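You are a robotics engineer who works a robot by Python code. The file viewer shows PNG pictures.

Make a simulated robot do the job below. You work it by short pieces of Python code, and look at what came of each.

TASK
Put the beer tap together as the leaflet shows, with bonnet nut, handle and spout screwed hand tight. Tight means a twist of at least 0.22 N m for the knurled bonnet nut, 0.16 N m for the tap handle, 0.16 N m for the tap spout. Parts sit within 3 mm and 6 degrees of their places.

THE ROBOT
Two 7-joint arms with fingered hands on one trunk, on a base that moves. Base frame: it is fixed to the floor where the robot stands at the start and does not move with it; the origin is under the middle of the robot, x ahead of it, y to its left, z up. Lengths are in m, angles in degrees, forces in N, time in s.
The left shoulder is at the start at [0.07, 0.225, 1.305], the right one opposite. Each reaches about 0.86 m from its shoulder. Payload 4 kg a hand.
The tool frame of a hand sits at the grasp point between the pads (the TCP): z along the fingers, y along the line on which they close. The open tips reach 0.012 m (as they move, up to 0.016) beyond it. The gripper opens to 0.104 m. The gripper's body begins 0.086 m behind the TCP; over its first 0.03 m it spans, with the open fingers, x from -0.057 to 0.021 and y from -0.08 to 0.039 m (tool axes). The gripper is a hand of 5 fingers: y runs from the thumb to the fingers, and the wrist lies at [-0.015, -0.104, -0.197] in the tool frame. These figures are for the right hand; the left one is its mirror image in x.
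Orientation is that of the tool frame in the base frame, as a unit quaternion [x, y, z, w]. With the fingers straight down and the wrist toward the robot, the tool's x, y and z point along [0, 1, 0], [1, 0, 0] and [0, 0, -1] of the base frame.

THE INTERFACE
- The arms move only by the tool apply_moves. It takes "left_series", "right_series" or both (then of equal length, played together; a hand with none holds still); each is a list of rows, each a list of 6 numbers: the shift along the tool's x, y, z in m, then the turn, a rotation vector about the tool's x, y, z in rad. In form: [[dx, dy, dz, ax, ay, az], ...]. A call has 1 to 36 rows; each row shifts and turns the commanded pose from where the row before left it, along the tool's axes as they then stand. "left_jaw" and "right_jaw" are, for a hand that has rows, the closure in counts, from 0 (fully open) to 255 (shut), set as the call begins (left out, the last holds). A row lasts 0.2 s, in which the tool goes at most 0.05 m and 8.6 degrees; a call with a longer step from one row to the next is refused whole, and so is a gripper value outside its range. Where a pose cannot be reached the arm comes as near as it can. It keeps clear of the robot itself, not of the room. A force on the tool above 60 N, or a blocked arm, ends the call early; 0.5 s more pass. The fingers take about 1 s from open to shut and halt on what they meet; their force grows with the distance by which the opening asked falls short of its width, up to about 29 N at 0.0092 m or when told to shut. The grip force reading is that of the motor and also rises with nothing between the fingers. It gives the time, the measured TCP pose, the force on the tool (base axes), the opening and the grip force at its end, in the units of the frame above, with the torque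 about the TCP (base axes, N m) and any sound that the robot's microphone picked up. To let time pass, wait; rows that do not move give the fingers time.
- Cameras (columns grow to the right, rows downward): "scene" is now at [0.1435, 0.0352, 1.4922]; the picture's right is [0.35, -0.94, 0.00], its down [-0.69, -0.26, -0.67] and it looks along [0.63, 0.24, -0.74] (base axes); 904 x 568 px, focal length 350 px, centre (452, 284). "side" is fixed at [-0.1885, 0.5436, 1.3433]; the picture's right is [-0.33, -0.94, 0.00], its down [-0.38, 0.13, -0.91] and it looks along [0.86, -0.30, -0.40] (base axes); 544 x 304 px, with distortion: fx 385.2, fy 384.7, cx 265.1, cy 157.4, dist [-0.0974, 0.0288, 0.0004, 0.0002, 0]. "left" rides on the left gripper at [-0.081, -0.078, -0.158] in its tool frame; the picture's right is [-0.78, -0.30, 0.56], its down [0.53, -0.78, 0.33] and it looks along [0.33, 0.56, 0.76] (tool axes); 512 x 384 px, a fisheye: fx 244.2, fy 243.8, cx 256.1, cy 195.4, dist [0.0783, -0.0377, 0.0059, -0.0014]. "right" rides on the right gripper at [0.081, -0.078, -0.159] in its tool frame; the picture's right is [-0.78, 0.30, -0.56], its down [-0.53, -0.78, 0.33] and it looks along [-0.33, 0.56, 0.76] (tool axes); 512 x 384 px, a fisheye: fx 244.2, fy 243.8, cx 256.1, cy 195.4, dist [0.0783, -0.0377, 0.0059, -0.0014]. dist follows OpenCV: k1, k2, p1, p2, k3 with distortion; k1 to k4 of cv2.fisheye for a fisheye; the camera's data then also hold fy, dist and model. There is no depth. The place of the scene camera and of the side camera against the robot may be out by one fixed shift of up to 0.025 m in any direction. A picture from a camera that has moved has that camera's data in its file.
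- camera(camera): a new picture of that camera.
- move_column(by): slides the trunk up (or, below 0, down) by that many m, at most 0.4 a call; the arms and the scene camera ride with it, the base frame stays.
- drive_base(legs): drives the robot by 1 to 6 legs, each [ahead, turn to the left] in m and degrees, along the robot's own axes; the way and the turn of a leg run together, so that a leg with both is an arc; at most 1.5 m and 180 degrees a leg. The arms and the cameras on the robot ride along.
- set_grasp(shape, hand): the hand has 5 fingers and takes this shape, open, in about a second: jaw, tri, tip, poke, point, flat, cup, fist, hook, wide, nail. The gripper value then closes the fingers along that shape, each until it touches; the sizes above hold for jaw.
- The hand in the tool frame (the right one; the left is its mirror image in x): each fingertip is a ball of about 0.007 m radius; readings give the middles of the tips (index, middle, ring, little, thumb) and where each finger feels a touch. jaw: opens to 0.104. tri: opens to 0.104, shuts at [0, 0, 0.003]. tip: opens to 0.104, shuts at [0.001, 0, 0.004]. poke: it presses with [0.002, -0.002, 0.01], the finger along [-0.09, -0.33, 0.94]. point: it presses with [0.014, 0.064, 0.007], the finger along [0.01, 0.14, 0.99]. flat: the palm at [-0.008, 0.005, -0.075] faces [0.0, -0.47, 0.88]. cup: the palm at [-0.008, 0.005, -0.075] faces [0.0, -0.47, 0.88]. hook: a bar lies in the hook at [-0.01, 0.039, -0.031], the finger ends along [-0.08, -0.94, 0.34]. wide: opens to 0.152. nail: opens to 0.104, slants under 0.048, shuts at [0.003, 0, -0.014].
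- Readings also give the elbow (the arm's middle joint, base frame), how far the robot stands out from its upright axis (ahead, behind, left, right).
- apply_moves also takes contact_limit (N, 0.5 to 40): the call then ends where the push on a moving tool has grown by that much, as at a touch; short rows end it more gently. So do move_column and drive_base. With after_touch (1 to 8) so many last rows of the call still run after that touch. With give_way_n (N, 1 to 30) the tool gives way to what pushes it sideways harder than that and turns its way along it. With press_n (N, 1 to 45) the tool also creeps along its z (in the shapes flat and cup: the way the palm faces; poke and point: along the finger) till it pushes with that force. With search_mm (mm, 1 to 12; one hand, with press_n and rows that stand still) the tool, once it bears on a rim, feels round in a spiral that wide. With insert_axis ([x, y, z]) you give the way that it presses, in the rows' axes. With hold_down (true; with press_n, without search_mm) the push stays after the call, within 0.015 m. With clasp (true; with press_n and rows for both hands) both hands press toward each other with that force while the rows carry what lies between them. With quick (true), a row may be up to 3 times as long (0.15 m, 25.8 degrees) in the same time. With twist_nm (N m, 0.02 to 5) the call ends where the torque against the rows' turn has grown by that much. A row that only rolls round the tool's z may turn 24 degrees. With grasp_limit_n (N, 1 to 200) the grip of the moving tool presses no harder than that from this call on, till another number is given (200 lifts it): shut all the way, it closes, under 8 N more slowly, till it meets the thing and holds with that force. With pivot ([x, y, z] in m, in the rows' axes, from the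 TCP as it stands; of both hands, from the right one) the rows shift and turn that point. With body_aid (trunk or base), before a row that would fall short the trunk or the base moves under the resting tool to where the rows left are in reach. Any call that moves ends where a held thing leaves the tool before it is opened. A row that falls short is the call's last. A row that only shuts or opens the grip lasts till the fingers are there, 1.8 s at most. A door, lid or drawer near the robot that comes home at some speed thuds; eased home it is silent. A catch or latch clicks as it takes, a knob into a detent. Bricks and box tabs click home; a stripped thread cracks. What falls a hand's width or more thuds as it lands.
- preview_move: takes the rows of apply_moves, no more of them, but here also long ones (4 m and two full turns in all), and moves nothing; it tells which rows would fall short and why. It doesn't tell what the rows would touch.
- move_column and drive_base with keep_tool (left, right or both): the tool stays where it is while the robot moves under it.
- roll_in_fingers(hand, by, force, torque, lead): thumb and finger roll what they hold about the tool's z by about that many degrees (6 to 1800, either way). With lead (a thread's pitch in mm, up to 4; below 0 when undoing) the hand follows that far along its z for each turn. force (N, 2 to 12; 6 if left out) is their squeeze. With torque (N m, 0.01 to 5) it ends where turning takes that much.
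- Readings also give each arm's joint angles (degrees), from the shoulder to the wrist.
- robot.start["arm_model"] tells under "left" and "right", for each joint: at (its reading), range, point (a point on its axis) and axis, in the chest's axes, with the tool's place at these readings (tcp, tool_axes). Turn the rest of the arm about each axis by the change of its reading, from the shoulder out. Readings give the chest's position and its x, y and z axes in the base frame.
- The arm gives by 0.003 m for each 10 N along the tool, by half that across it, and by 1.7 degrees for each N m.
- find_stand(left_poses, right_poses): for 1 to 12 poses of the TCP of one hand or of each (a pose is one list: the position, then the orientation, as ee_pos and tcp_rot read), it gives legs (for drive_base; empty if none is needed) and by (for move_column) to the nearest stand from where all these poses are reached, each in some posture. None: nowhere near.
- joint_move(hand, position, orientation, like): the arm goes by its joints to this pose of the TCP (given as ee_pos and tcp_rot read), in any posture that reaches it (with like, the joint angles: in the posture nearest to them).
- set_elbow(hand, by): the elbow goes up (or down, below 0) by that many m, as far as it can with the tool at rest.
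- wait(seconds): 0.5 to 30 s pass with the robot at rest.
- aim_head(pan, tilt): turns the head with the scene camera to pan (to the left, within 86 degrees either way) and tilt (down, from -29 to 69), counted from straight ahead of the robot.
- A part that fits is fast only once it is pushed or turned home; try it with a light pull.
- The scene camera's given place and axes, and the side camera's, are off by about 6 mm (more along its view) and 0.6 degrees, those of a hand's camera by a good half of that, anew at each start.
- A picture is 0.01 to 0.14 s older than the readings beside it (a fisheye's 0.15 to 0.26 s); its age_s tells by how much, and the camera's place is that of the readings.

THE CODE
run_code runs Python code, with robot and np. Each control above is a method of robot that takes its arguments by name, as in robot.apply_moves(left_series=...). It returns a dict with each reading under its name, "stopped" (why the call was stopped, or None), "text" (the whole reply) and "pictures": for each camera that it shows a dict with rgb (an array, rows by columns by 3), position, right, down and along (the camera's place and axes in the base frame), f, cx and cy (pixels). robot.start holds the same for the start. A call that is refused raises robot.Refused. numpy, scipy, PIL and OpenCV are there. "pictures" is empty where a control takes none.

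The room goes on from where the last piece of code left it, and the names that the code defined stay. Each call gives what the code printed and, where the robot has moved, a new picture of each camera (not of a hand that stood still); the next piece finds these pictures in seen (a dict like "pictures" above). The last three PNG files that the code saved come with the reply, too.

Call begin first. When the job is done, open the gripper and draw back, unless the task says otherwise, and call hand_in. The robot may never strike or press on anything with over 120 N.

Request:
begin()

```text
The code runs in /workdir/runs/start0.
clock: 0.0
left_ee_pos: [0.2951, 0.3933, 1.2483]
left_tcp_rot: [0.707, 0.707, 0.0, 0.0]
left_contact_force: [0.5, -0.1, 0.1]
left_moment: [0.03, 0.0, -0.01]
left_grip_width: 0.1038
left_grip_force: 0.0
left_shape: jaw
left_fingertips: [[-0.0056, 0.0579, 0.0028], [0.0114, 0.0589, 0.0041], [0.0281, 0.0601, -0.0006], [0.0419, 0.0574, -0.0186], [-0.0002, -0.0589, 0.0028]]
left_joint angles: [68.5, 127.9, -42.4, 139.4, 108.8, -63.8, 21.5]
left_elbow: [-0.1041, 0.4905, 1.3881]
right_ee_pos: [0.3733, 0.009, 1.2814]
right_tcp_rot: [0.708, 0.707, 0.0, -0.001]
right_contact_force: [-0.3, 0.0, -0.2]
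right_moment: [0.03, -0.03, 0.0]
right_grip_width: 0.1037
right_grip_force: 0.1
right_shape: jaw
right_fingertips: [[0.0056, 0.0585, 0.003], [-0.0101, 0.0592, 0.004], [-0.0274, 0.0596, -0.0004], [-0.0435, 0.0577, -0.019], [-0.0004, -0.0587, 0.0024]]
right_joint angles: [115.6, 16.9, -75.9, 122.7, -93.6, 104.8, -76.1]
right_elbow: [0.3583, -0.3009, 1.446]
trunk travel left (down, up): [-0.8, 0.14]
robot x, y, heading: [-0.0008, 0.0008, 0.1]
stands out: [0.449, 0.27, 0.57, 0.37]
chest position: [0.0008, -0.0002, 1.3044]
chest axes: [[1.0, 0.0, -0.0001], [0.0, 1.0, -0.0002], [0.0001, 0.0002, 1.0]]
head pan, tilt: [20.5, 47.8]
at 0 s; pictures: scene, right, left, side
```

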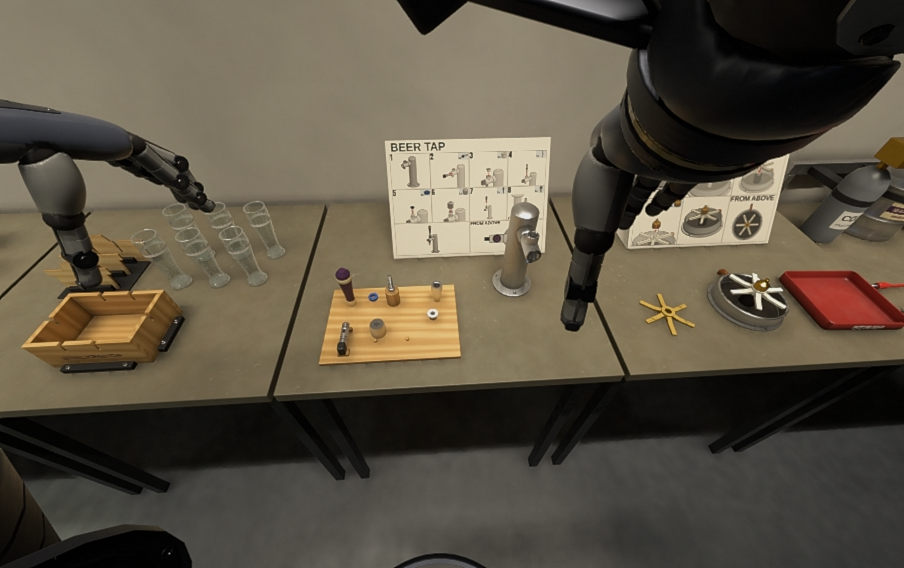

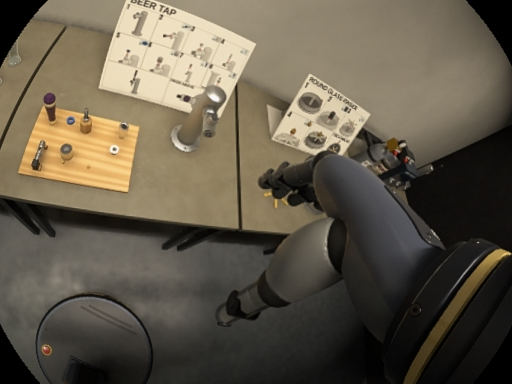

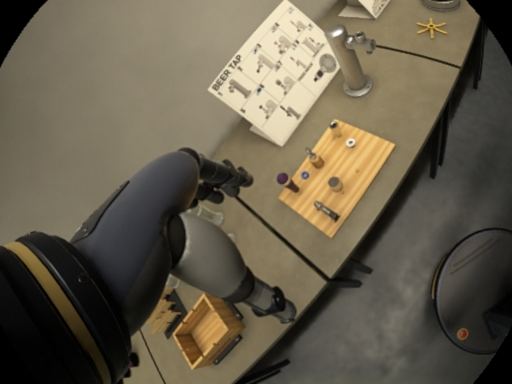

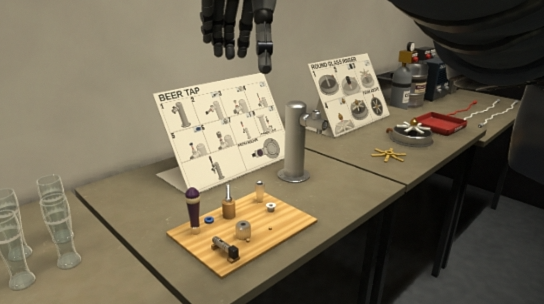

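```python
import numpy as np, cv2, json
from PIL import Image
print(robot.start.keys())
for k,v in robot.start.items():
    if k not in ('pictures','text'): print(k, v)
for c,p in robot.start['pictures'].items():
    print(c, {k:(v if k!='rgb' else v.shape) for k,v in p.items()})
def crop(p, box, s, name):
    im = Image.fromarray(p['rgb'] if isinstance(p,dict) else p).crop(box)
    im = im.resize((int(im.width*s), int(im.height*s)), Image.BICUBIC)
    im.save(name)
P=robot.start['pictures']
crop(P['scene'],(375,125,565,270),6,'a.png')
crop(P['scene'],(305,245,475,375),6,'b.png')
crop(P['side'],(140,70,345,290),5,'c.png')
```

```text
dict_keys(['stopped', 'text', 'clock', 'left_ee_pos', 'left_tcp_rot', 'left_contact_force', 'left_moment', 'left_grip_width', 'left_grip_force', 'left_shape', 'left_fingertips', 'left_joint angles', 'left_elbow', 'right_ee_pos', 'right_tcp_rot', 'right_contact_force', 'right_moment', 'right_grip_width', 'right_grip_force', 'right_shape', 'right_fingertips', 'right_joint angles', 'right_elbow', 'trunk travel left (down, up)', 'robot x, y, heading', 'stands out', 'chest position', 'chest axes', 'head pan, tilt', 'pictures', 'arm_model'])
stopped None
clock 0.0
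left_ee_pos [0.2951, 0.3933, 1.2483]
left_tcp_rot [0.707, 0.707, 0.0, 0.0]
left_contact_force [0.5, -0.1, 0.1]
left_moment [0.03, 0.0, -0.01]
left_grip_width 0.1038
left_grip_force 0.0
left_shape jaw
left_fingertips [[-0.0056, 0.0579, 0.0028], [0.0114, 0.0589, 0.0041], [0.0281, 0.0601, -0.0006], [0.0419, 0.0574, -0.0186], [-0.0002, -0.0589, 0.0028]]
left_joint angles [68.5, 127.9, -42.4, 139.4, 108.8, -63.8, 21.5]
left_elbow [-0.1041, 0.4905, 1.3881]
right_ee_pos [0.3733, 0.009, 1.2814]
right_tcp_rot [0.708, 0.707, 0.0, -0.001]
right_contact_force [-0.3, 0.0, -0.2]
right_moment [0.03, -0.03, 0.0]
right_grip_width 0.1037
right_grip_force 0.1
right_shape jaw
right_fingertips [[0.0056, 0.0585, 0.003], [-0.0101, 0.0592, 0.004], [-0.0274, 0.0596, -0.0004], [-0.0435, 0.0577, -0.019], [-0.0004, -0.0587, 0.0024]]
right_joint angles [115.6, 16.9, -75.9, 122.7, -93.6, 104.8, -76.1]
right_elbow [0.3583, -0.3009, 1.446]
trunk travel left (down, up) [-0.8, 0.14]
robot x, y, heading [-0.0008, 0.0008, 0.1]
stands out [0.449, 0.27, 0.57, 0.37]
chest position [0.0008, -0.0002, 1.3044]
chest axes [[1.0, 0.0, -0.0001], [0.0, 1.0, -0.0002], [0.0001, 0.0002, 1.0]]
head pan, tilt [20.5, 47.8]
arm_model {'left': {'at': [68.53, 127.93, -42.41, 139.41, 108.81, -63.79, 21.53], 'range': [[-66.0, 170.0], [-23.0, 147.0], [-147.0, 147.0], [2.0, 144.0], [-164.0, 164.0], [-115.0, 115.0], [-172.0, 172.0]], 'point': [[0.0698, 0.1548, 0.0001], [0.0698, 0.2248, 0.0001], [0.0132, 0.3029, 0.0224], [-0.1036, 0.4934, 0.0842], [-0.007, 0.4773, 0.1095], [0.1896, 0.4079, 0.141], [0.2227, 0.4079, 0.0971]], 'axis': [[0.0, -1.0, -0.0002], [0.3658, -0.0001, 0.9307], [0.5721, -0.7888, -0.225], [0.2953, 0.4539, -0.8407], [-0.9323, 0.3292, -0.1497], [-0.2929, -0.9301, -0.2216], [-0.602, -0.0006, 0.7985]], 'slides': [False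, False, False, False, False, False, False], 'tcp': [0.2941, 0.393, -0.0562], 'tool_axes': [[-0.0001, 1.0, 0.0007], [1.0, 0.0001, 0.0003], [0.0003, 0.0007, -1.0]]}, 'right': {'at': [115.6, 16.91, -75.9, 122.66, -93.56, 104.83, -76.06], 'range': [[-66.0, 170.0], [-23.0, 147.0], [-147.0, 147.0], [2.0, 144.0], [-164.0, 164.0], [-115.0, 115.0], [-172.0, 172.0]], 'point': [[0.0698, -0.1552, 0.0], [0.0698, -0.2252, 0.0], [0.1553, -0.254, 0.041], [0.3575, -0.3027, 0.1433], [0.34, -0.2045, 0.1604], [0.2683, -0.0067, 0.174], [0.3014, -0.0067, 0.1301]], 'axis': [[0.0, -1.0, -0.0002], [0.4322, 0.0001, -0.9018], [0.8628, -0.291, 0.4135], [-0.4831, -0.2332, 0.8439], [-0.34, 0.9382, 0.0646], [-0.7753, -0.2408, -0.5839], [0.6015, 0.0003, -0.7989]], 'slides': [False, False, False, False, False, False, False], 'tcp': [0.3726, 0.0084, -0.0233], 'tool_axes': [[0.0, 1.0, 0.0004], [1.0, 0.0, -0.0004], [-0.0004, 0.0004, -1.0]]}}
scene {'position': array([0.1435, 0.0352, 1.4922]), 'right': array([ 3.507e-01, -9.365e-01,  1.000e-04]), 'down': array([-0.6935, -0.2598, -0.672 ]), 'along': array([ 0.6293,  0.2356, -0.7406]), 'f': 350.5, 'cx': 452.0, 'cy': 284.0, 'age_s': 0.052, 'rgb': (568, 904, 3)}
right {'position': array([0.2944, 0.0903, 1.4402]), 'right': array([ 0.2968, -0.7761,  0.5564]), 'down': array([-0.7768, -0.535 , -0.332 ]), 'along': array([ 0.5553, -0.3337, -0.7618]), 'f': 244.2, 'cx': 256.1, 'cy': 195.4, 'fy': 243.8, 'dist': array([ 0.0783, -0.0377,  0.0059, -0.0014]), 'model': 'fisheye', 'age_s': 0.215, 'rgb': (384, 512, 3)}
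left {'position': array([0.2159, 0.3123, 1.4078]), 'right': array([-0.2958, -0.7753, -0.558 ]), 'down': array([-0.7774,  0.5349, -0.3312]), 'along': array([ 0.5552,  0.3358, -0.7609]), 'f': 244.2, 'cx': 256.1, 'cy': 195.4, 'fy': 243.8, 'dist': array([ 0.0783, -0.0377,  0.0059, -0.0014]), 'model': 'fisheye', 'age_s': 0.199, 'rgb': (384, 512, 3)}
side {'position': array([-0.1885,  0.5436,  1.3433]), 'right': array([-0.3312, -0.9435,  0.    ]), 'down': array([-0.3809,  0.1337, -0.9149]), 'along': array([ 0.8633, -0.3031, -0.4037]), 'f': 385.2, 'cx': 265.1, 'cy': 157.4, 'fy': 384.7, 'dist': array([-0.0974,  0.0288,  0.0004,  0.0002,  0.    ]), 'model': 'radial', 'age_s': 0.067, 'rgb': (304, 544, 3)}
at 0 s; pictures: a.png, b.png, c.png
```

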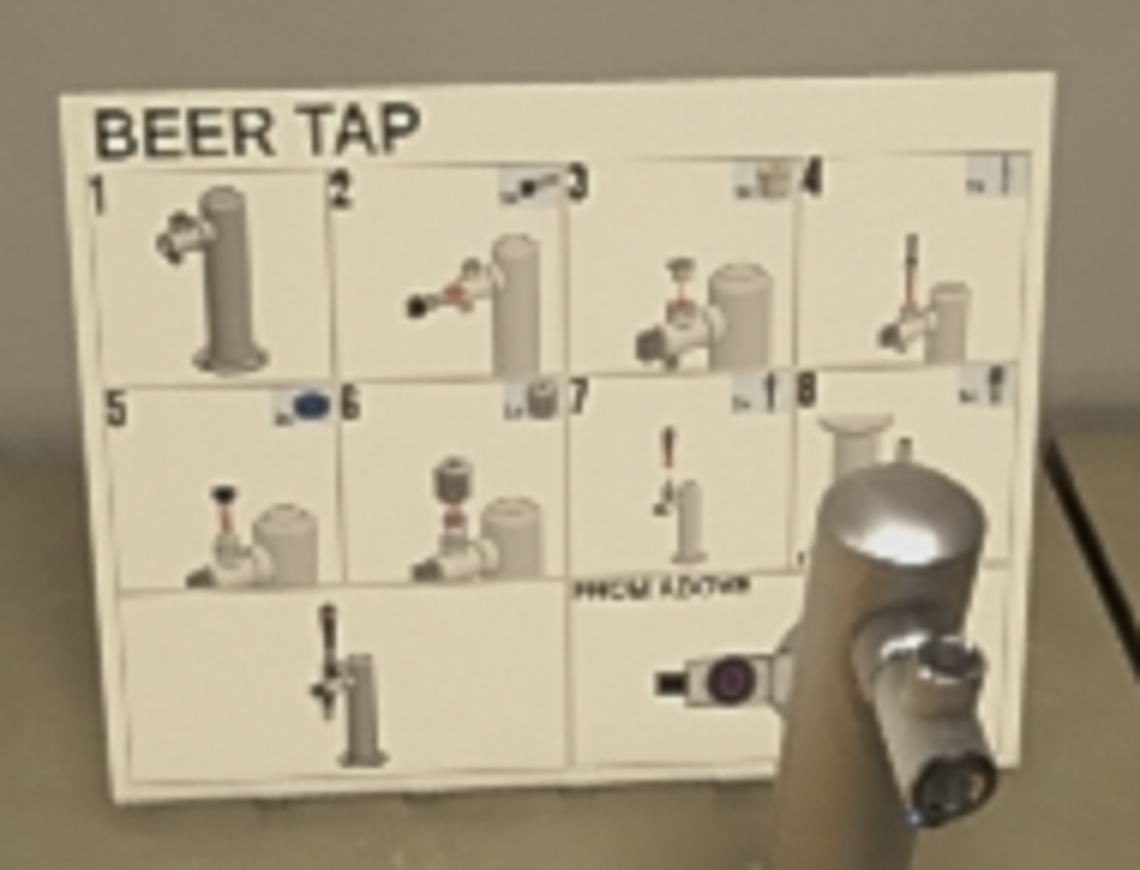

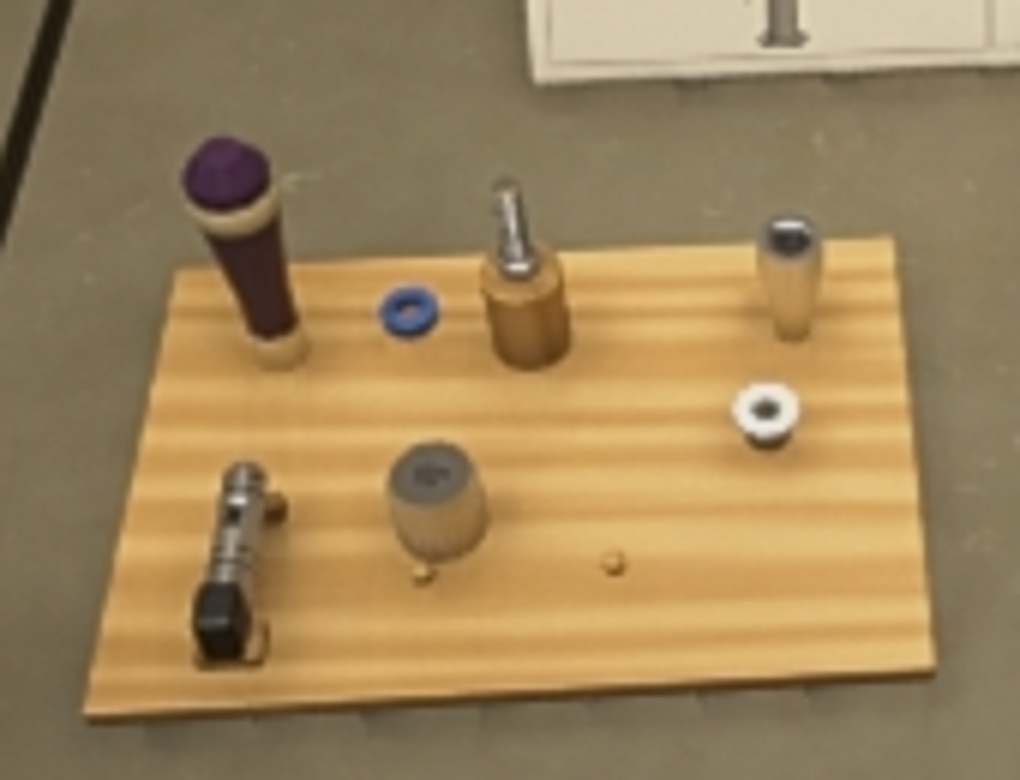

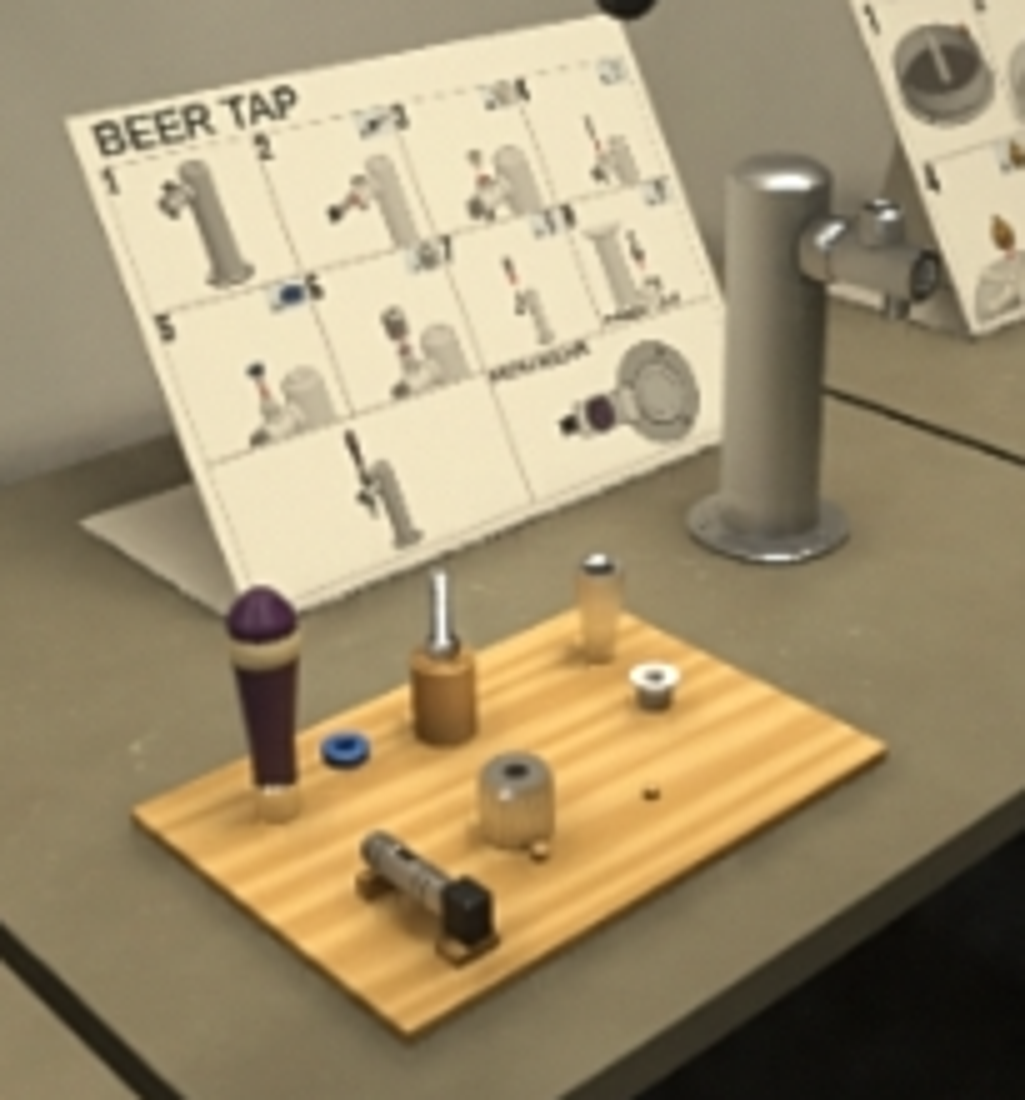

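```python
from scipy.spatial.transform import Rotation as Rot
np.set_printoptions(precision=4, suppress=True, linewidth=150)
def Kmat(p): return np.array([[p['f'],0,p['cx']],[0,p.get('fy',p['f']),p['cy']],[0,0,1.]])
def camR(p):
    R=np.array([p['right'],p['down'],p['along']]).T
    U,S,V=np.linalg.svd(R); return U@V
def ray(p,uv):
    uv=np.array(uv,float).reshape(1,1,2)
    m=p.get('model')
    if m=='fisheye': n=cv2.fisheye.undistortPoints(uv,Kmat(p),np.array(p['dist'],float))[0,0]
    elif m=='radial': n=cv2.undistortPoints(uv,Kmat(p),np.array(p['dist'],float))[0,0]
    else: n=np.array([(uv[0,0,0]-p['cx'])/p['f'],(uv[0,0,1]-p['cy'])/p['f']])
    d=camR(p)@np.array([n[0],n[1],1.]); return np.array(p['position'],float), d/np.linalg.norm(d)
def proj(p,X):
    X=np.array(X,float); one=X.ndim==1; X=X.reshape(-1,3)
    c=(X-np.array(p['position']))@camR(p)
    m=p.get('model')
    if m=='fisheye':
        r=np.hypot(c[:,0],c[:,1]); th=np.arctan2(r,c[:,2]); k=p['dist']
        td=th*(1+k[0]*th**2+k[1]*th**4+k[2]*th**6+k[3]*th**8)
        uv=np.stack([p['f']*td*c[:,0]/np.maximum(r,1e-12)+p['cx'],p['fy']*td*c[:,1]/np.maximum(r,1e-12)+p['cy']],1)
    elif m=='radial':
        uv=cv2.projectPoints(c.reshape(-1,1,3),np.zeros(3),np.zeros(3),Kmat(p),np.array(p['dist'],float))[0][:,0]
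    else: uv=np.stack([p['f']*c[:,0]/c[:,2]+p['cx'],p['f']*c[:,1]/c[:,2]+p['cy']],1)
    return uv[0] if one else uv
def tri(obs):
    A=np.zeros((3,3));b=np.zeros(3)
    rs=[ray(p,uv) for p,uv in obs]
    for o,d in rs:
        M=np.eye(3)-np.outer(d,d);A+=M;b+=M@o
    X=np.linalg.solve(A,b)
    return X,[round(float(np.linalg.norm(np.cross(X-o,d)))*1000,1) for o,d in rs]
def onz(p,uv,z):
    o,d=ray(p,uv); return o+d*(z-o[2])/d[2]
def uc(box,s,xy): return (box[0]+(xy[0]+.5)/s-.5, box[1]+(xy[1]+.5)/s-.5)
bs=(305,245);bd=(140,70)
pts={'bFL':((85,715),(410,1035)),'bFR':((935,668),(886,747)),'bBL':((175,270),(133,810)),'blue':((408,308),(346,745)),'white':((766,408),(654,677)),'nut':((432,474),(516,770)),'lever':((505,185),(440,572)),'spout':((790,235),(598,565)),'handle':((226,160),(262,598))}
for k,(a,b) in pts.items():
    print(k,*tri([(P['scene'],uc(bs,6,a)),(P['side'],uc(bd,5,b))]))
ba=(375,125)
for k,(a,b) in {'top':((903,510),(778,170)),'neck':((950,660),(881,208)),'bore':((952,788),(925,273)),'lTL':((60,97),(66,118)),'lTR':((1055,72),(615,13)),}.items():
    print(k,*tri([(P['scene'],uc(ba,6,a)),(P['side'],uc(bd,5,b))]))
crop(P['right'],(0,0,270,200),4,'a.png')
crop(P['left'],(200,0,420,250),4,'b.png')
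```

```text
bFL [0.3938 0.4296 0.8298] [0.5, 0.5]
bFR [0.5221 0.1581 0.8245] [2.2, 2.2]
bBL [0.5822 0.5156 0.8316] [0.9, 0.9]
blue [0.595  0.4118 0.8371] [0.0, 0.0]
white [0.5954 0.2537 0.8432] [0.7, 0.7]
nut [0.5111 0.3504 0.8618] [0.5, 0.5]
lever [0.6047 0.3601 0.9181] [1.0, 1.0]
spout [0.6506 0.2648 0.8815] [0.5, 0.5]
handle [0.5628 0.4495 0.9407] [0.2, 0.2]
top [0.7886 0.1084 1.0399] [1.5, 1.5]
neck [0.7201 0.0762 1.0335] [2.0, 2.0]
bore [0.6887 0.0639 1.0052] [1.5, 1.5]
lTL [0.8867 0.494  1.0822] [0.3, 0.3]
lTR [1.0701 0.1102 1.0772] [1.3, 1.3]
at 0 s; pictures: a.png, b.png
```

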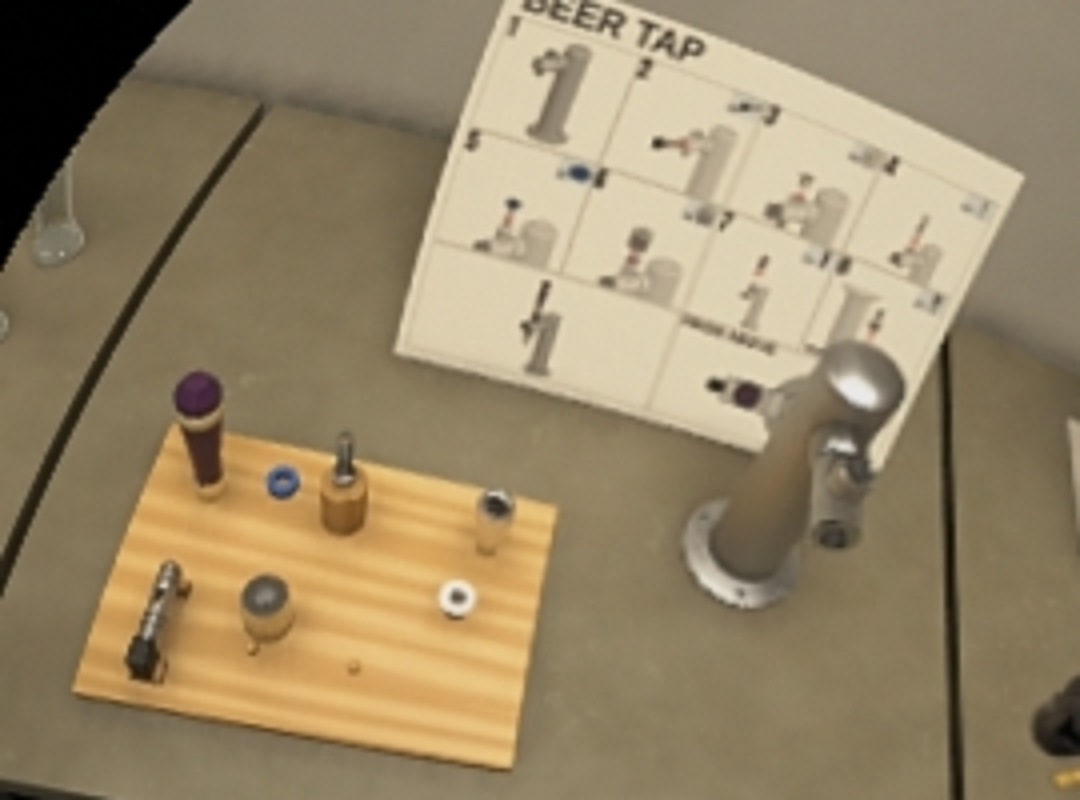

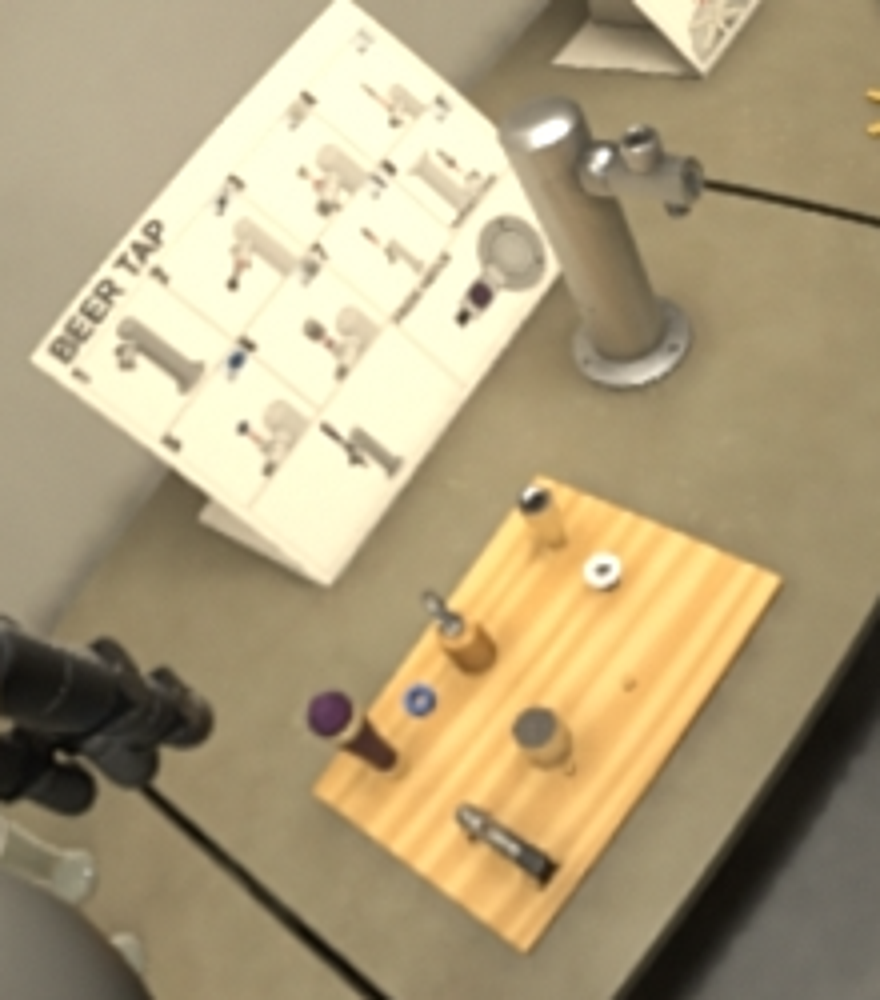

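```python
for uv in [(275,397),(622,375),(100,409),(850,363)]:
    X=onz(P['scene'],uv,0.82); print(X)
TH=np.radians(25)
RW=Rot.from_euler('z',TH).as_matrix()   # work frame (u into table, v left, z up) -> base
def B(p): return RW@np.array(p,float)
def W(p): return (RW.T@np.array(p,float).T).T
for uv in [(275,397),(622,375),(100,409),(850,363)]:
    print(W(onz(P['scene'],uv,0.82)))
print('base', W(onz(P['scene'],(440,553),0.2)))
AM=robot.start['arm_model']
def fk(hand,q,full=False):
    m=AM[hand]; R=np.eye(3); t=np.zeros(3); pts=[]; axs=[]
    for i in range(7):
        a=np.array(m['axis'][i]); a=a/np.linalg.norm(a); p=np.array(m['point'][i])
        pts.append(R@p+t); axs.append(R@a)
        Ri=Rot.from_rotvec(a*np.radians(q[i]-m['at'][i])).as_matrix()
        t=t+R@(p-Ri@p); R=R@Ri
    T=np.array(m['tool_axes']).T
    if full: return R@np.array(m['tcp'])+t, R@T, np.array(pts), np.array(axs)
    return R@np.array(m['tcp'])+t, R@T
for h in ('left','right'):
    p,R,pts,axs=fk(h,[0]*7,True); print(h,p,'\n',R,'\n',pts,'\n',axs)
print([m for m in dir(robot) if not m.startswith('_')])
import time
```

```text
[0.304  0.4739 0.82  ]
[ 0.5985 -0.175   0.82  ]
[0.1639 0.7781 0.82  ]
[ 0.8001 -0.6328  0.82  ]
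[0.4758 0.301  0.82  ]
[ 0.4685 -0.4115  0.82  ]
[0.4774 0.6359 0.82  ]
[ 0.4577 -0.9117  0.82  ]
base [ 0.2539 -0.0021  0.2   ]
left [ 0.0347  0.2098 -0.8602] 
 [[ 0.      0.7987 -0.6017]
 [ 1.     -0.0001 -0.    ]
 [-0.     -0.6017 -0.7987]] 
 [[ 0.0698  0.1548  0.0001]
 [ 0.0698  0.2248  0.0001]
 [ 0.0699  0.2248 -0.0989]
 [ 0.0899  0.2248 -0.3299]
 [ 0.07    0.2248 -0.429 ]
 [ 0.0699  0.2249 -0.6399]
 [ 0.0699  0.2248 -0.6948]] 
 [[ 0.     -1.     -0.0002]
 [ 1.      0.0001  0.0002]
 [-0.0003 -0.0001  1.    ]
 [ 0.     -1.     -0.0001]
 [-0.0002 -0.0001  1.    ]
 [-0.     -1.      0.    ]
 [-0.      0.0001  1.    ]]
right [ 0.0344 -0.21   -0.8604] 
 [[ 0.0001  0.7986 -0.6018]
 [ 1.     -0.0001  0.0002]
 [ 0.0001 -0.6018 -0.7986]] 
 [[ 0.0698 -0.1552  0.    ]
 [ 0.0698 -0.2252 -0.    ]
 [ 0.0698 -0.2251 -0.0991]
 [ 0.0898 -0.2251 -0.33  ]
 [ 0.0697 -0.2251 -0.4292]
 [ 0.0698 -0.2251 -0.6401]
 [ 0.0698 -0.225  -0.695 ]] 
 [[ 0.     -1.     -0.0002]
 [-1.     -0.0001 -0.0001]
 [ 0.0001  0.0002 -1.    ]
 [ 0.     -1.     -0.0002]
 [ 0.0001  0.0002 -1.    ]
 [-0.     -1.     -0.0001]
 [-0.      0.0001 -1.    ]]
['Refused', 'start']
at 0 s; pictures: none, as the robot has not moved
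```

```python
S={'r':robot.start}
LOG=[]
def upd(r):
    S['r']=r; LOG.append({k:v for k,v in r.items() if k!='pictures'}); return r
def pose(h):
    r=S['r']; return np.array(r[h+'_ee_pos'],float), Rot.from_quat(r[h+'_tcp_rot']).as_matrix()
def poseW(h):
    p,R=pose(h); return W(p), RW.T@R
def st(h=None):
    r=S['r']
    for h in ([h] if h else ['left','right']):
        p,R=poseW(h)
        print(h,'W',p,'z',R[:,2].round(3),'y',R[:,1].round(3),'F',W(r[h+'_contact_force']).round(1),'M',W(r[h+'_moment']).round(3),'w',r[h+'_grip_width'],'gf',r[h+'_grip_force'],'q',r[h+'_joint angles'])
    print('  t',r['clock'],'stopped',r['stopped'],'chest',W(r['chest position']), 'base',r['robot x, y, heading'], {k:v for k,v in r.items() if ('sound' in k or 'touch' in k or 'heard' in k)})
r=upd(robot.drive_base(legs=[[0,25],[0.12,0]]))
print(r['text'])
r=upd(robot.aim_head(pan=0,tilt=50))
st()
```

```text
clock: 3.2
left_ee_pos: [0.2081, 0.5294, 1.2487]
left_tcp_rot: [0.539, 0.843, 0.001, 0.0]
left_contact_force: [-0.8, 0.4, -0.1]
left_moment: [0.01, 0.0, 0.03]
left_grip_width: 0.1039
left_grip_force: 0.1
left_shape: jaw
left_fingertips: [[-0.0056, 0.0579, 0.0028], [0.0114, 0.0589, 0.0041], [0.0281, 0.0601, -0.0006], [0.0419, 0.0574, -0.0186], [-0.0002, -0.0589, 0.0028]]
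left_joint angles: [68.5, 127.9, -42.3, 139.4, 108.8, -63.8, 21.6]
left_elbow: [-0.1934, 0.4533, 1.3892]
right_ee_pos: [0.4392, 0.2132, 1.2827]
right_tcp_rot: [0.539, 0.843, 0.0, 0.0]
right_contact_force: [0.7, -0.1, -0.4]
right_moment: [0.0, 0.01, -0.02]
right_grip_width: 0.1037
right_grip_force: 0.0
right_shape: jaw
right_fingertips: [[0.0056, 0.0585, 0.003], [-0.0101, 0.0592, 0.004], [-0.0274, 0.0596, -0.0004], [-0.0435, 0.0577, -0.019], [-0.0004, -0.0587, 0.0024]]
right_joint angles: [115.6, 16.9, -75.9, 122.7, -93.5, 104.8, -76.0]
right_elbow: [0.5562, -0.0772, 1.4467]
trunk travel left (down, up): [-0.8, 0.14]
robot x, y, heading: [0.1071, 0.0503, 24.9]
stands out: [0.447, 0.27, 0.57, 0.37]
chest position: [0.105, 0.0489, 1.3043]
chest axes: [[0.9077, 0.4196, 0.001], [-0.4196, 0.9077, -0.0001], [-0.001, -0.0004, 1.0]]
head pan, tilt: [20.5, 47.8]
left W [0.4133 0.3926 1.2479] z [ 0.002  0.001 -1.   ] y [ 1.    -0.003  0.002] F [-0.5  0.5 -0.2] M [ 0.013  0.005 -0.01 ] w 0.1039 gf 0.1 q [68.5, 127.9, -42.3, 139.4, 108.8, -63.8, 21.6]
right W [0.49   0.0073 1.282 ] z [ 0.  0. -1.] y [ 1.    -0.003  0.   ] F [-0.1 -0.3 -0.7] M [-0.013 -0.027  0.05 ] w 0.1037 gf 0.0 q [115.6, 16.9, -75.9, 122.7, -93.5, 104.8, -76.0]
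  t 4.4 stopped None chest [ 0.118  -0.0021  1.305 ] base [0.107, 0.0503, 24.9] {}
at 4 s; pictures: scene, right, left, side
```

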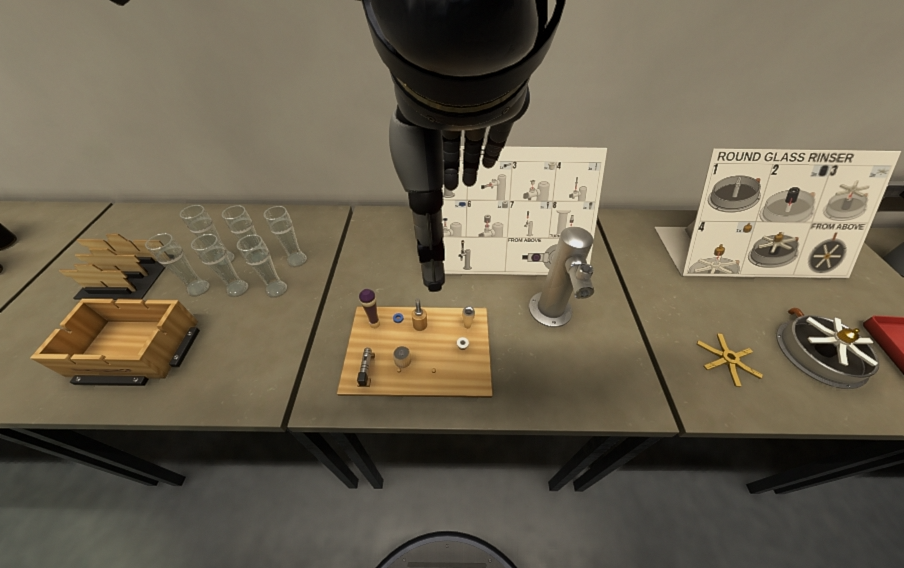

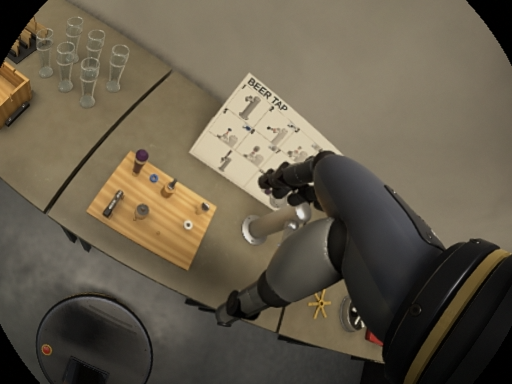

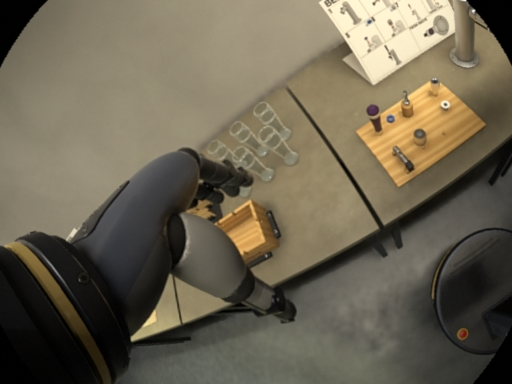

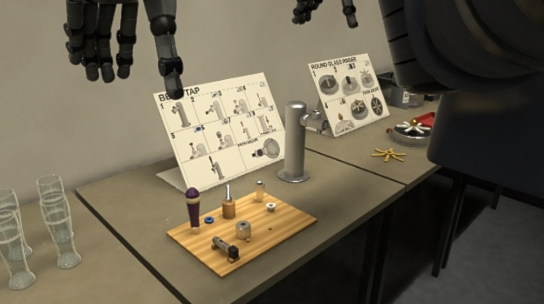

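```python
from scipy.optimize import least_squares
def orth(R):
    U,s,V=np.linalg.svd(R); return U@V
def mkR(z,y):
    z=np.array(z,float); z/=np.linalg.norm(z); y=np.array(y,float); y=y-z*(y@z); y/=np.linalg.norm(y)
    return np.array([np.cross(y,z),y,z]).T
def rz(a): return Rot.from_euler('z',a,degrees=True).as_matrix()
def ry(a): return Rot.from_euler('y',a,degrees=True).as_matrix()
def rx(a): return Rot.from_euler('x',a,degrees=True).as_matrix()
RD=mkR([0,0,-1],[1,0,0])
def rows_between(p0,R0,p1,R1,step=0.03,ang=7.0,nmin=1):
    rv=Rot.from_matrix(R0.T@R1).as_rotvec()
    n=max(nmin,int(np.ceil(np.linalg.norm(p1-p0)/step-1e-9)),int(np.ceil(np.degrees(np.linalg.norm(rv))/ang-1e-9)))
    rows=[];R=R0.copy();dR=Rot.from_rotvec(rv/n).as_matrix()
    for i in range(n):
        rows.append([float(x) for x in list(R.T@((p1-p0)/n))+list(rv/n)]); R=R@dR
    return rows
def mkrows(h,way,step=0.03,ang=7.0):
    p,R=poseW(h);rows=[]
    for p1,R1 in way:
        p1=p if p1 is None else np.array(p1,float); R1=R if R1 is None else R1
        rows+=rows_between(p,R,p1,R1,step,ang); p,R=p1,R1
    return rows
def act(h,rows,jaw=None,**kw):
    a={h+'_series':rows}
    if jaw is not None: a[h+'_jaw']=int(jaw)
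    return upd(robot.apply_moves(**a,**kw))
def go(h,p=None,R=None,way=None,step=0.03,ang=7.0,jaw=None,quiet=False,**kw):
    rows=mkrows(h,way or [(p,R)],step,ang)
    for i in range(0,len(rows),36):
        r=act(h,rows[i:i+36],jaw,**kw)
        if r['stopped']: break
    if not quiet: st(h)
    return r
def prev(h,p=None,R=None,way=None):
    rows=mkrows(h,way or [(p,R)],0.1,25)
    r=robot.preview_move(**{h+'_series':rows}); print(r['text']); return r
def chest():
    r=S['r']; return W(r['chest position']), RW.T@orth(np.array(r['chest axes']).T)
def fkW(h,q,ch=None):
    c,Rc=ch or chest(); p,R,pts,ax=fk(h,q,True); return c+Rc@p, Rc@R, c+pts@Rc.T
def ik(h,p,R,q0=None,ch=None,w0=2e-5):
    q0=np.array(S['r'][h+'_joint angles'] if q0 is None else q0,float); rg=np.array(AM[h]['range'])
    ch=ch or chest()
    def f(q):
        a,Ra,_=fkW(h,q,ch); return np.r_[a-p,0.2*Rot.from_matrix(Ra@R.T).as_rotvec(),w0*(q-q0)]
    s=least_squares(f,np.clip(q0,rg[:,0]+3.1,rg[:,1]-3.1),bounds=(rg[:,0]+3,rg[:,1]-3),max_nfev=60)
    return s.x, float(np.linalg.norm(s.fun[:6])), fkW(h,s.x,ch)[2]
# hand camera in the tool frame
CAMT={}
for h in ('left','right'):
    p0=np.array(robot.start[h+'_ee_pos']);R0=Rot.from_quat(robot.start[h+'_tcp_rot']).as_matrix()
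    CAMT[h]=(R0.T@(P[h]['position']-p0), R0.T@camR(P[h])); print(CAMT[h])
def look_pose(h,cpos,target,pix,up=(0,0,1),roll=0):
    t,Rc=CAMT[h]; pp=dict(P[h]); pp.update(position=t,right=Rc[:,0],down=Rc[:,1],along=Rc[:,2])
    d=ray(pp,pix)[1]
    A=mkR(d,-Rc[:,1]); Bm=mkR(np.array(target)-np.array(cpos),up)
    R=Bm@rz(roll)@A.T
    return np.array(cpos)-R@t, R
def pic(c):
    p=robot.camera(camera=c)['pictures'][c]; return toW(p)
def toW(p):
    if p.get('W'): return p
    q=dict(p); q['W']=True
    for k in ('position','right','down','along'): q[k]=W(p[k])
    return q
sc=toW(seen['scene'])
for uv in [(598,148),(587,276)]: print(onz(sc,uv,1.08),onz(sc,uv,0.82))
for roll in (-60,-30,0,30,60):
    p,R=look_pose('right',(0.70,-0.05,1.15),(0.95,-0.06,0.98),(170,170),roll=roll)
    q,e,pts=ik('right',p,R,q0=[40,20,0,80,0,0,0])
    print(roll,p,R[:,2],R[:,1],q.round(),round(e,4),pts[3],pts[5])
```

```text
(array([-0.081 , -0.0792, -0.1595]), array([[-0.7753,  0.5349,  0.3358],
       [-0.2958, -0.7773,  0.5552],
       [ 0.558 ,  0.3312,  0.7609]]))
(array([ 0.0814, -0.0792, -0.1586]), array([[-0.7749, -0.5366, -0.334 ],
       [ 0.2971, -0.7756,  0.5569],
       [-0.5579,  0.3323,  0.7605]]))
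[ 1.0045 -0.3299  1.08  ] [ 1.4758 -0.5398  0.82  ]
[ 0.6218 -0.2099  1.08  ] [ 0.8495 -0.3434  0.82  ]
-60 [ 0.859  -0.1344  1.0749] [ 0.4614 -0.2527 -0.8505] [0.8602 0.3623 0.359 ] [ 42.   1. -18.  81.  -5. -61.  -6.] 0.0 [ 0.4203 -0.2287  1.0707] [ 0.6815 -0.1359  1.211 ]
-30 [ 0.8348 -0.1375  1.0394] [ 0.4387 -0.0008 -0.8986] [ 0.8958 -0.0785  0.4374] [ 32.  -9.  -5.  87. -15. -57.  12.] 0.0 [ 0.3745 -0.1751  1.0378] [ 0.6537 -0.1442  1.1705]
0 [ 0.8135 -0.1187  1.007 ] [ 0.4906  0.2435 -0.8367] [ 0.8016 -0.5026  0.3237] [ 24. -20.   4.  89. -25. -51.  34.] 0.0 [ 0.3343 -0.1162  1.0307] [ 0.6279 -0.1269  1.1316]
30 [ 0.8009 -0.0831  0.9864] [ 0.6032  0.4149 -0.6812] [ 0.6027 -0.7965  0.0485] [ 20. -20.  -3.  88. -33. -52.  75.] 0.0 [ 0.313  -0.1141  1.0211] [ 0.6111 -0.0885  1.1047]
60 [ 0.8003 -0.0402  0.983 ] [ 0.7463  0.4675 -0.4738] [ 0.3523 -0.8814 -0.3147] [ 21. -20. -11.  83. -39. -57. 115.] 0.0 [ 0.3148 -0.1115  1.023 ] [ 0.6078 -0.0395  1.0969]
at 4 s; pictures: none, as the robot has not moved
```

```python
def hand_spheres(h,shape='open'):
    s=[]
    for x in (0.008,-0.011,-0.028,-0.046):
        for y,z in ((0.059,0.003),(0.063,-0.02),(0.052,-0.045),(0.03,-0.068)):
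            s.append((x,y,z,0.012))
    for y,z,r in ((-0.06,0.002,0.009),(-0.056,-0.025,0.012),(-0.045,-0.055,0.016),(-0.03,-0.085,0.02)): s.append((0,y,z,r))
    for x in (0.0,-0.035):
        s+= [(x,0.008,-0.09,0.025),(x,-0.015,-0.11,0.027)]
    s+=[(-0.015,-0.055,-0.135,0.045),(-0.015,-0.08,-0.165,0.045),(-0.015,-0.104,-0.197,0.05),(0.081,-0.085,-0.17,0.03),(0.04,-0.085,-0.17,0.03)]
    s=np.array(s)
    if h=='left': s[:,0]*=-1
    return s
def segd(X,a,b):
    a=np.array(a,float);b=np.array(b,float);t=np.clip((X-a)@(b-a)/((b-a)@(b-a)),0,1); return np.linalg.norm(X-(a+t[:,None]*(b-a)),axis=1)
OBS={'column':((0.76,-0.235,0.82),(0.76,-0.235,1.03),0.028),'faucet':((0.74,-0.235,1.005),(0.66,-0.235,1.005),0.017),'neck':((0.685,-0.235,0.99),(0.685,-0.235,1.028),0.011),
     'handle':((0.70,0.17,0.83),(0.70,0.17,0.935),0.016),'lever':((0.70,0.07,0.83),(0.70,0.07,0.915),0.015),'spout':((0.70,-0.035,0.83),(0.70,-0.035,0.875),0.01),'nut':((0.611,0.101,0.83),(0.611,0.101,0.85),0.016)}
def clear(h,p,R,pts=None,skip=()):
    s=hand_spheres(h); X=p+s[:,:3]@R.T; rad=s[:,3]
    if pts is not None:
        ex=[pts[3]+(pts[5]-pts[3])*t for t in np.linspace(0,1,8)]
        X=np.vstack([X,ex]); rad=np.r_[rad,[0.055]*8]
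    out={'table':float(np.min(np.where(X[:,0]>0.42,X[:,2]-0.83,9)-rad))}
    for k,(a,b,r) in OBS.items():
        if k not in skip: out[k]=float(np.min(segd(X,a,b)-rad-r))
    Y=X.copy(); vv=np.clip(X[:,1],-0.35,0.08); dv=X[:,1]-vv; Y[:,1]=0
    out['leaflet']=float(np.min(np.hypot(segd(Y,(0.85,0,0.82),(1.005,0,1.08)),dv)-rad))
    return {k:round(v,3) for k,v in sorted(out.items(),key=lambda kv:kv[1])[:3]}
p,R=look_pose('right',(0.68,-0.03,1.17),(0.95,-0.05,0.98),(170,170),roll=-45)
q,e,pts=ik('right',p,R,q0=[40,20,0,80,0,0,0]); print(p,q,e,clear('right',p,R,pts))
r=prev('right',p,R)
```

```text
[ 0.8224 -0.1236  1.0751] [ 34.7794  -6.2473 -12.1361  90.4728 -14.6993 -65.7525   3.8511] 1.0904272218546127e-05 {'column': 0.069, 'faucet': 0.091, 'leaflet': 0.106}
every row is in reach
right fingertips at the last pose, as now bent (base frame): [[0.841, 0.269, 1.094], [0.85, 0.255, 1.097], [0.856, 0.24, 1.104], [0.853, 0.225, 1.123], [0.753, 0.207, 1.049]]
at 4 s; pictures: scene, side
```

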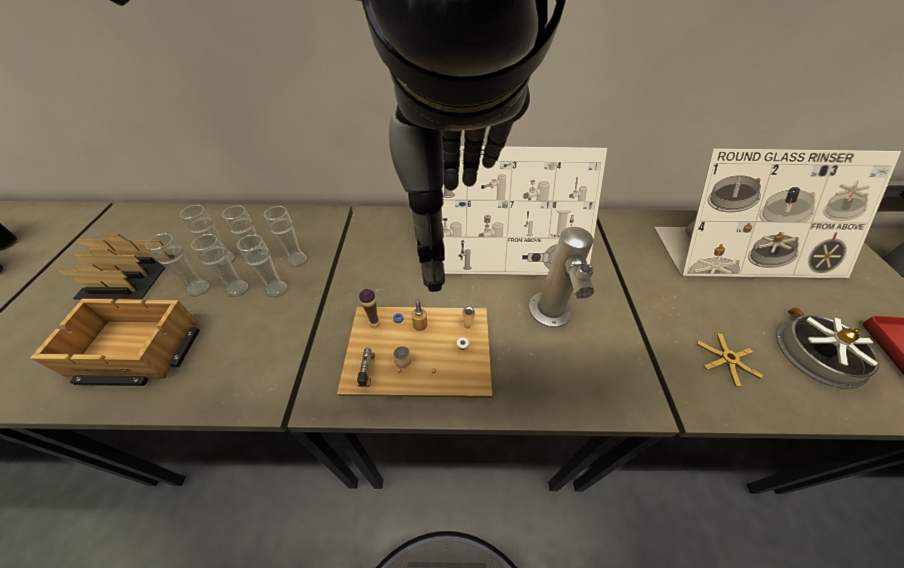

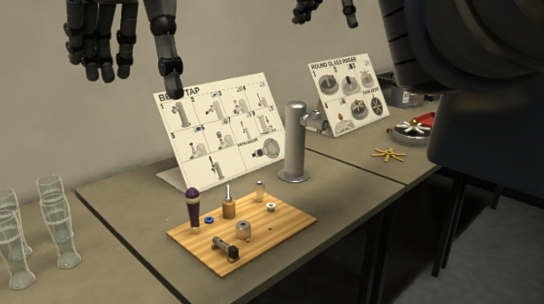

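```python
r=go('right',way=[(p+[-0.05,0.03,0.1],R),(p,R)])
print(W(r['right_elbow']))
def snap(c,n=1):
    ps=[pic(c) for i in range(n)]
    q=dict(ps[-1]); q['rgb']=np.mean([x['rgb'].astype(float) for x in ps],0).round().astype(np.uint8); return q
upd(robot.wait(seconds=0.5))
L1=snap('right',4)
crop(L1,(0,0,512,384),2.5,'a.png')
```

```text
right W [ 0.8232 -0.1234  1.0724] z [ 0.418 -0.142 -0.897] y [0.907 0.117 0.404] F [0.5 0.6 0.2] M [-0.04   0.008 -0.01 ] w 0.1037 gf 0.0 q [93.4, 28.2, -111.9, 90.3, -155.6, 57.9, -94.4]
  t 7.9 stopped None chest [ 0.1185 -0.0004  1.307 ] base [0.1071, 0.0503, 24.9] {}
[ 0.487  -0.3666  1.3155]
at 8 s; pictures: scene, right, side, a.png
```

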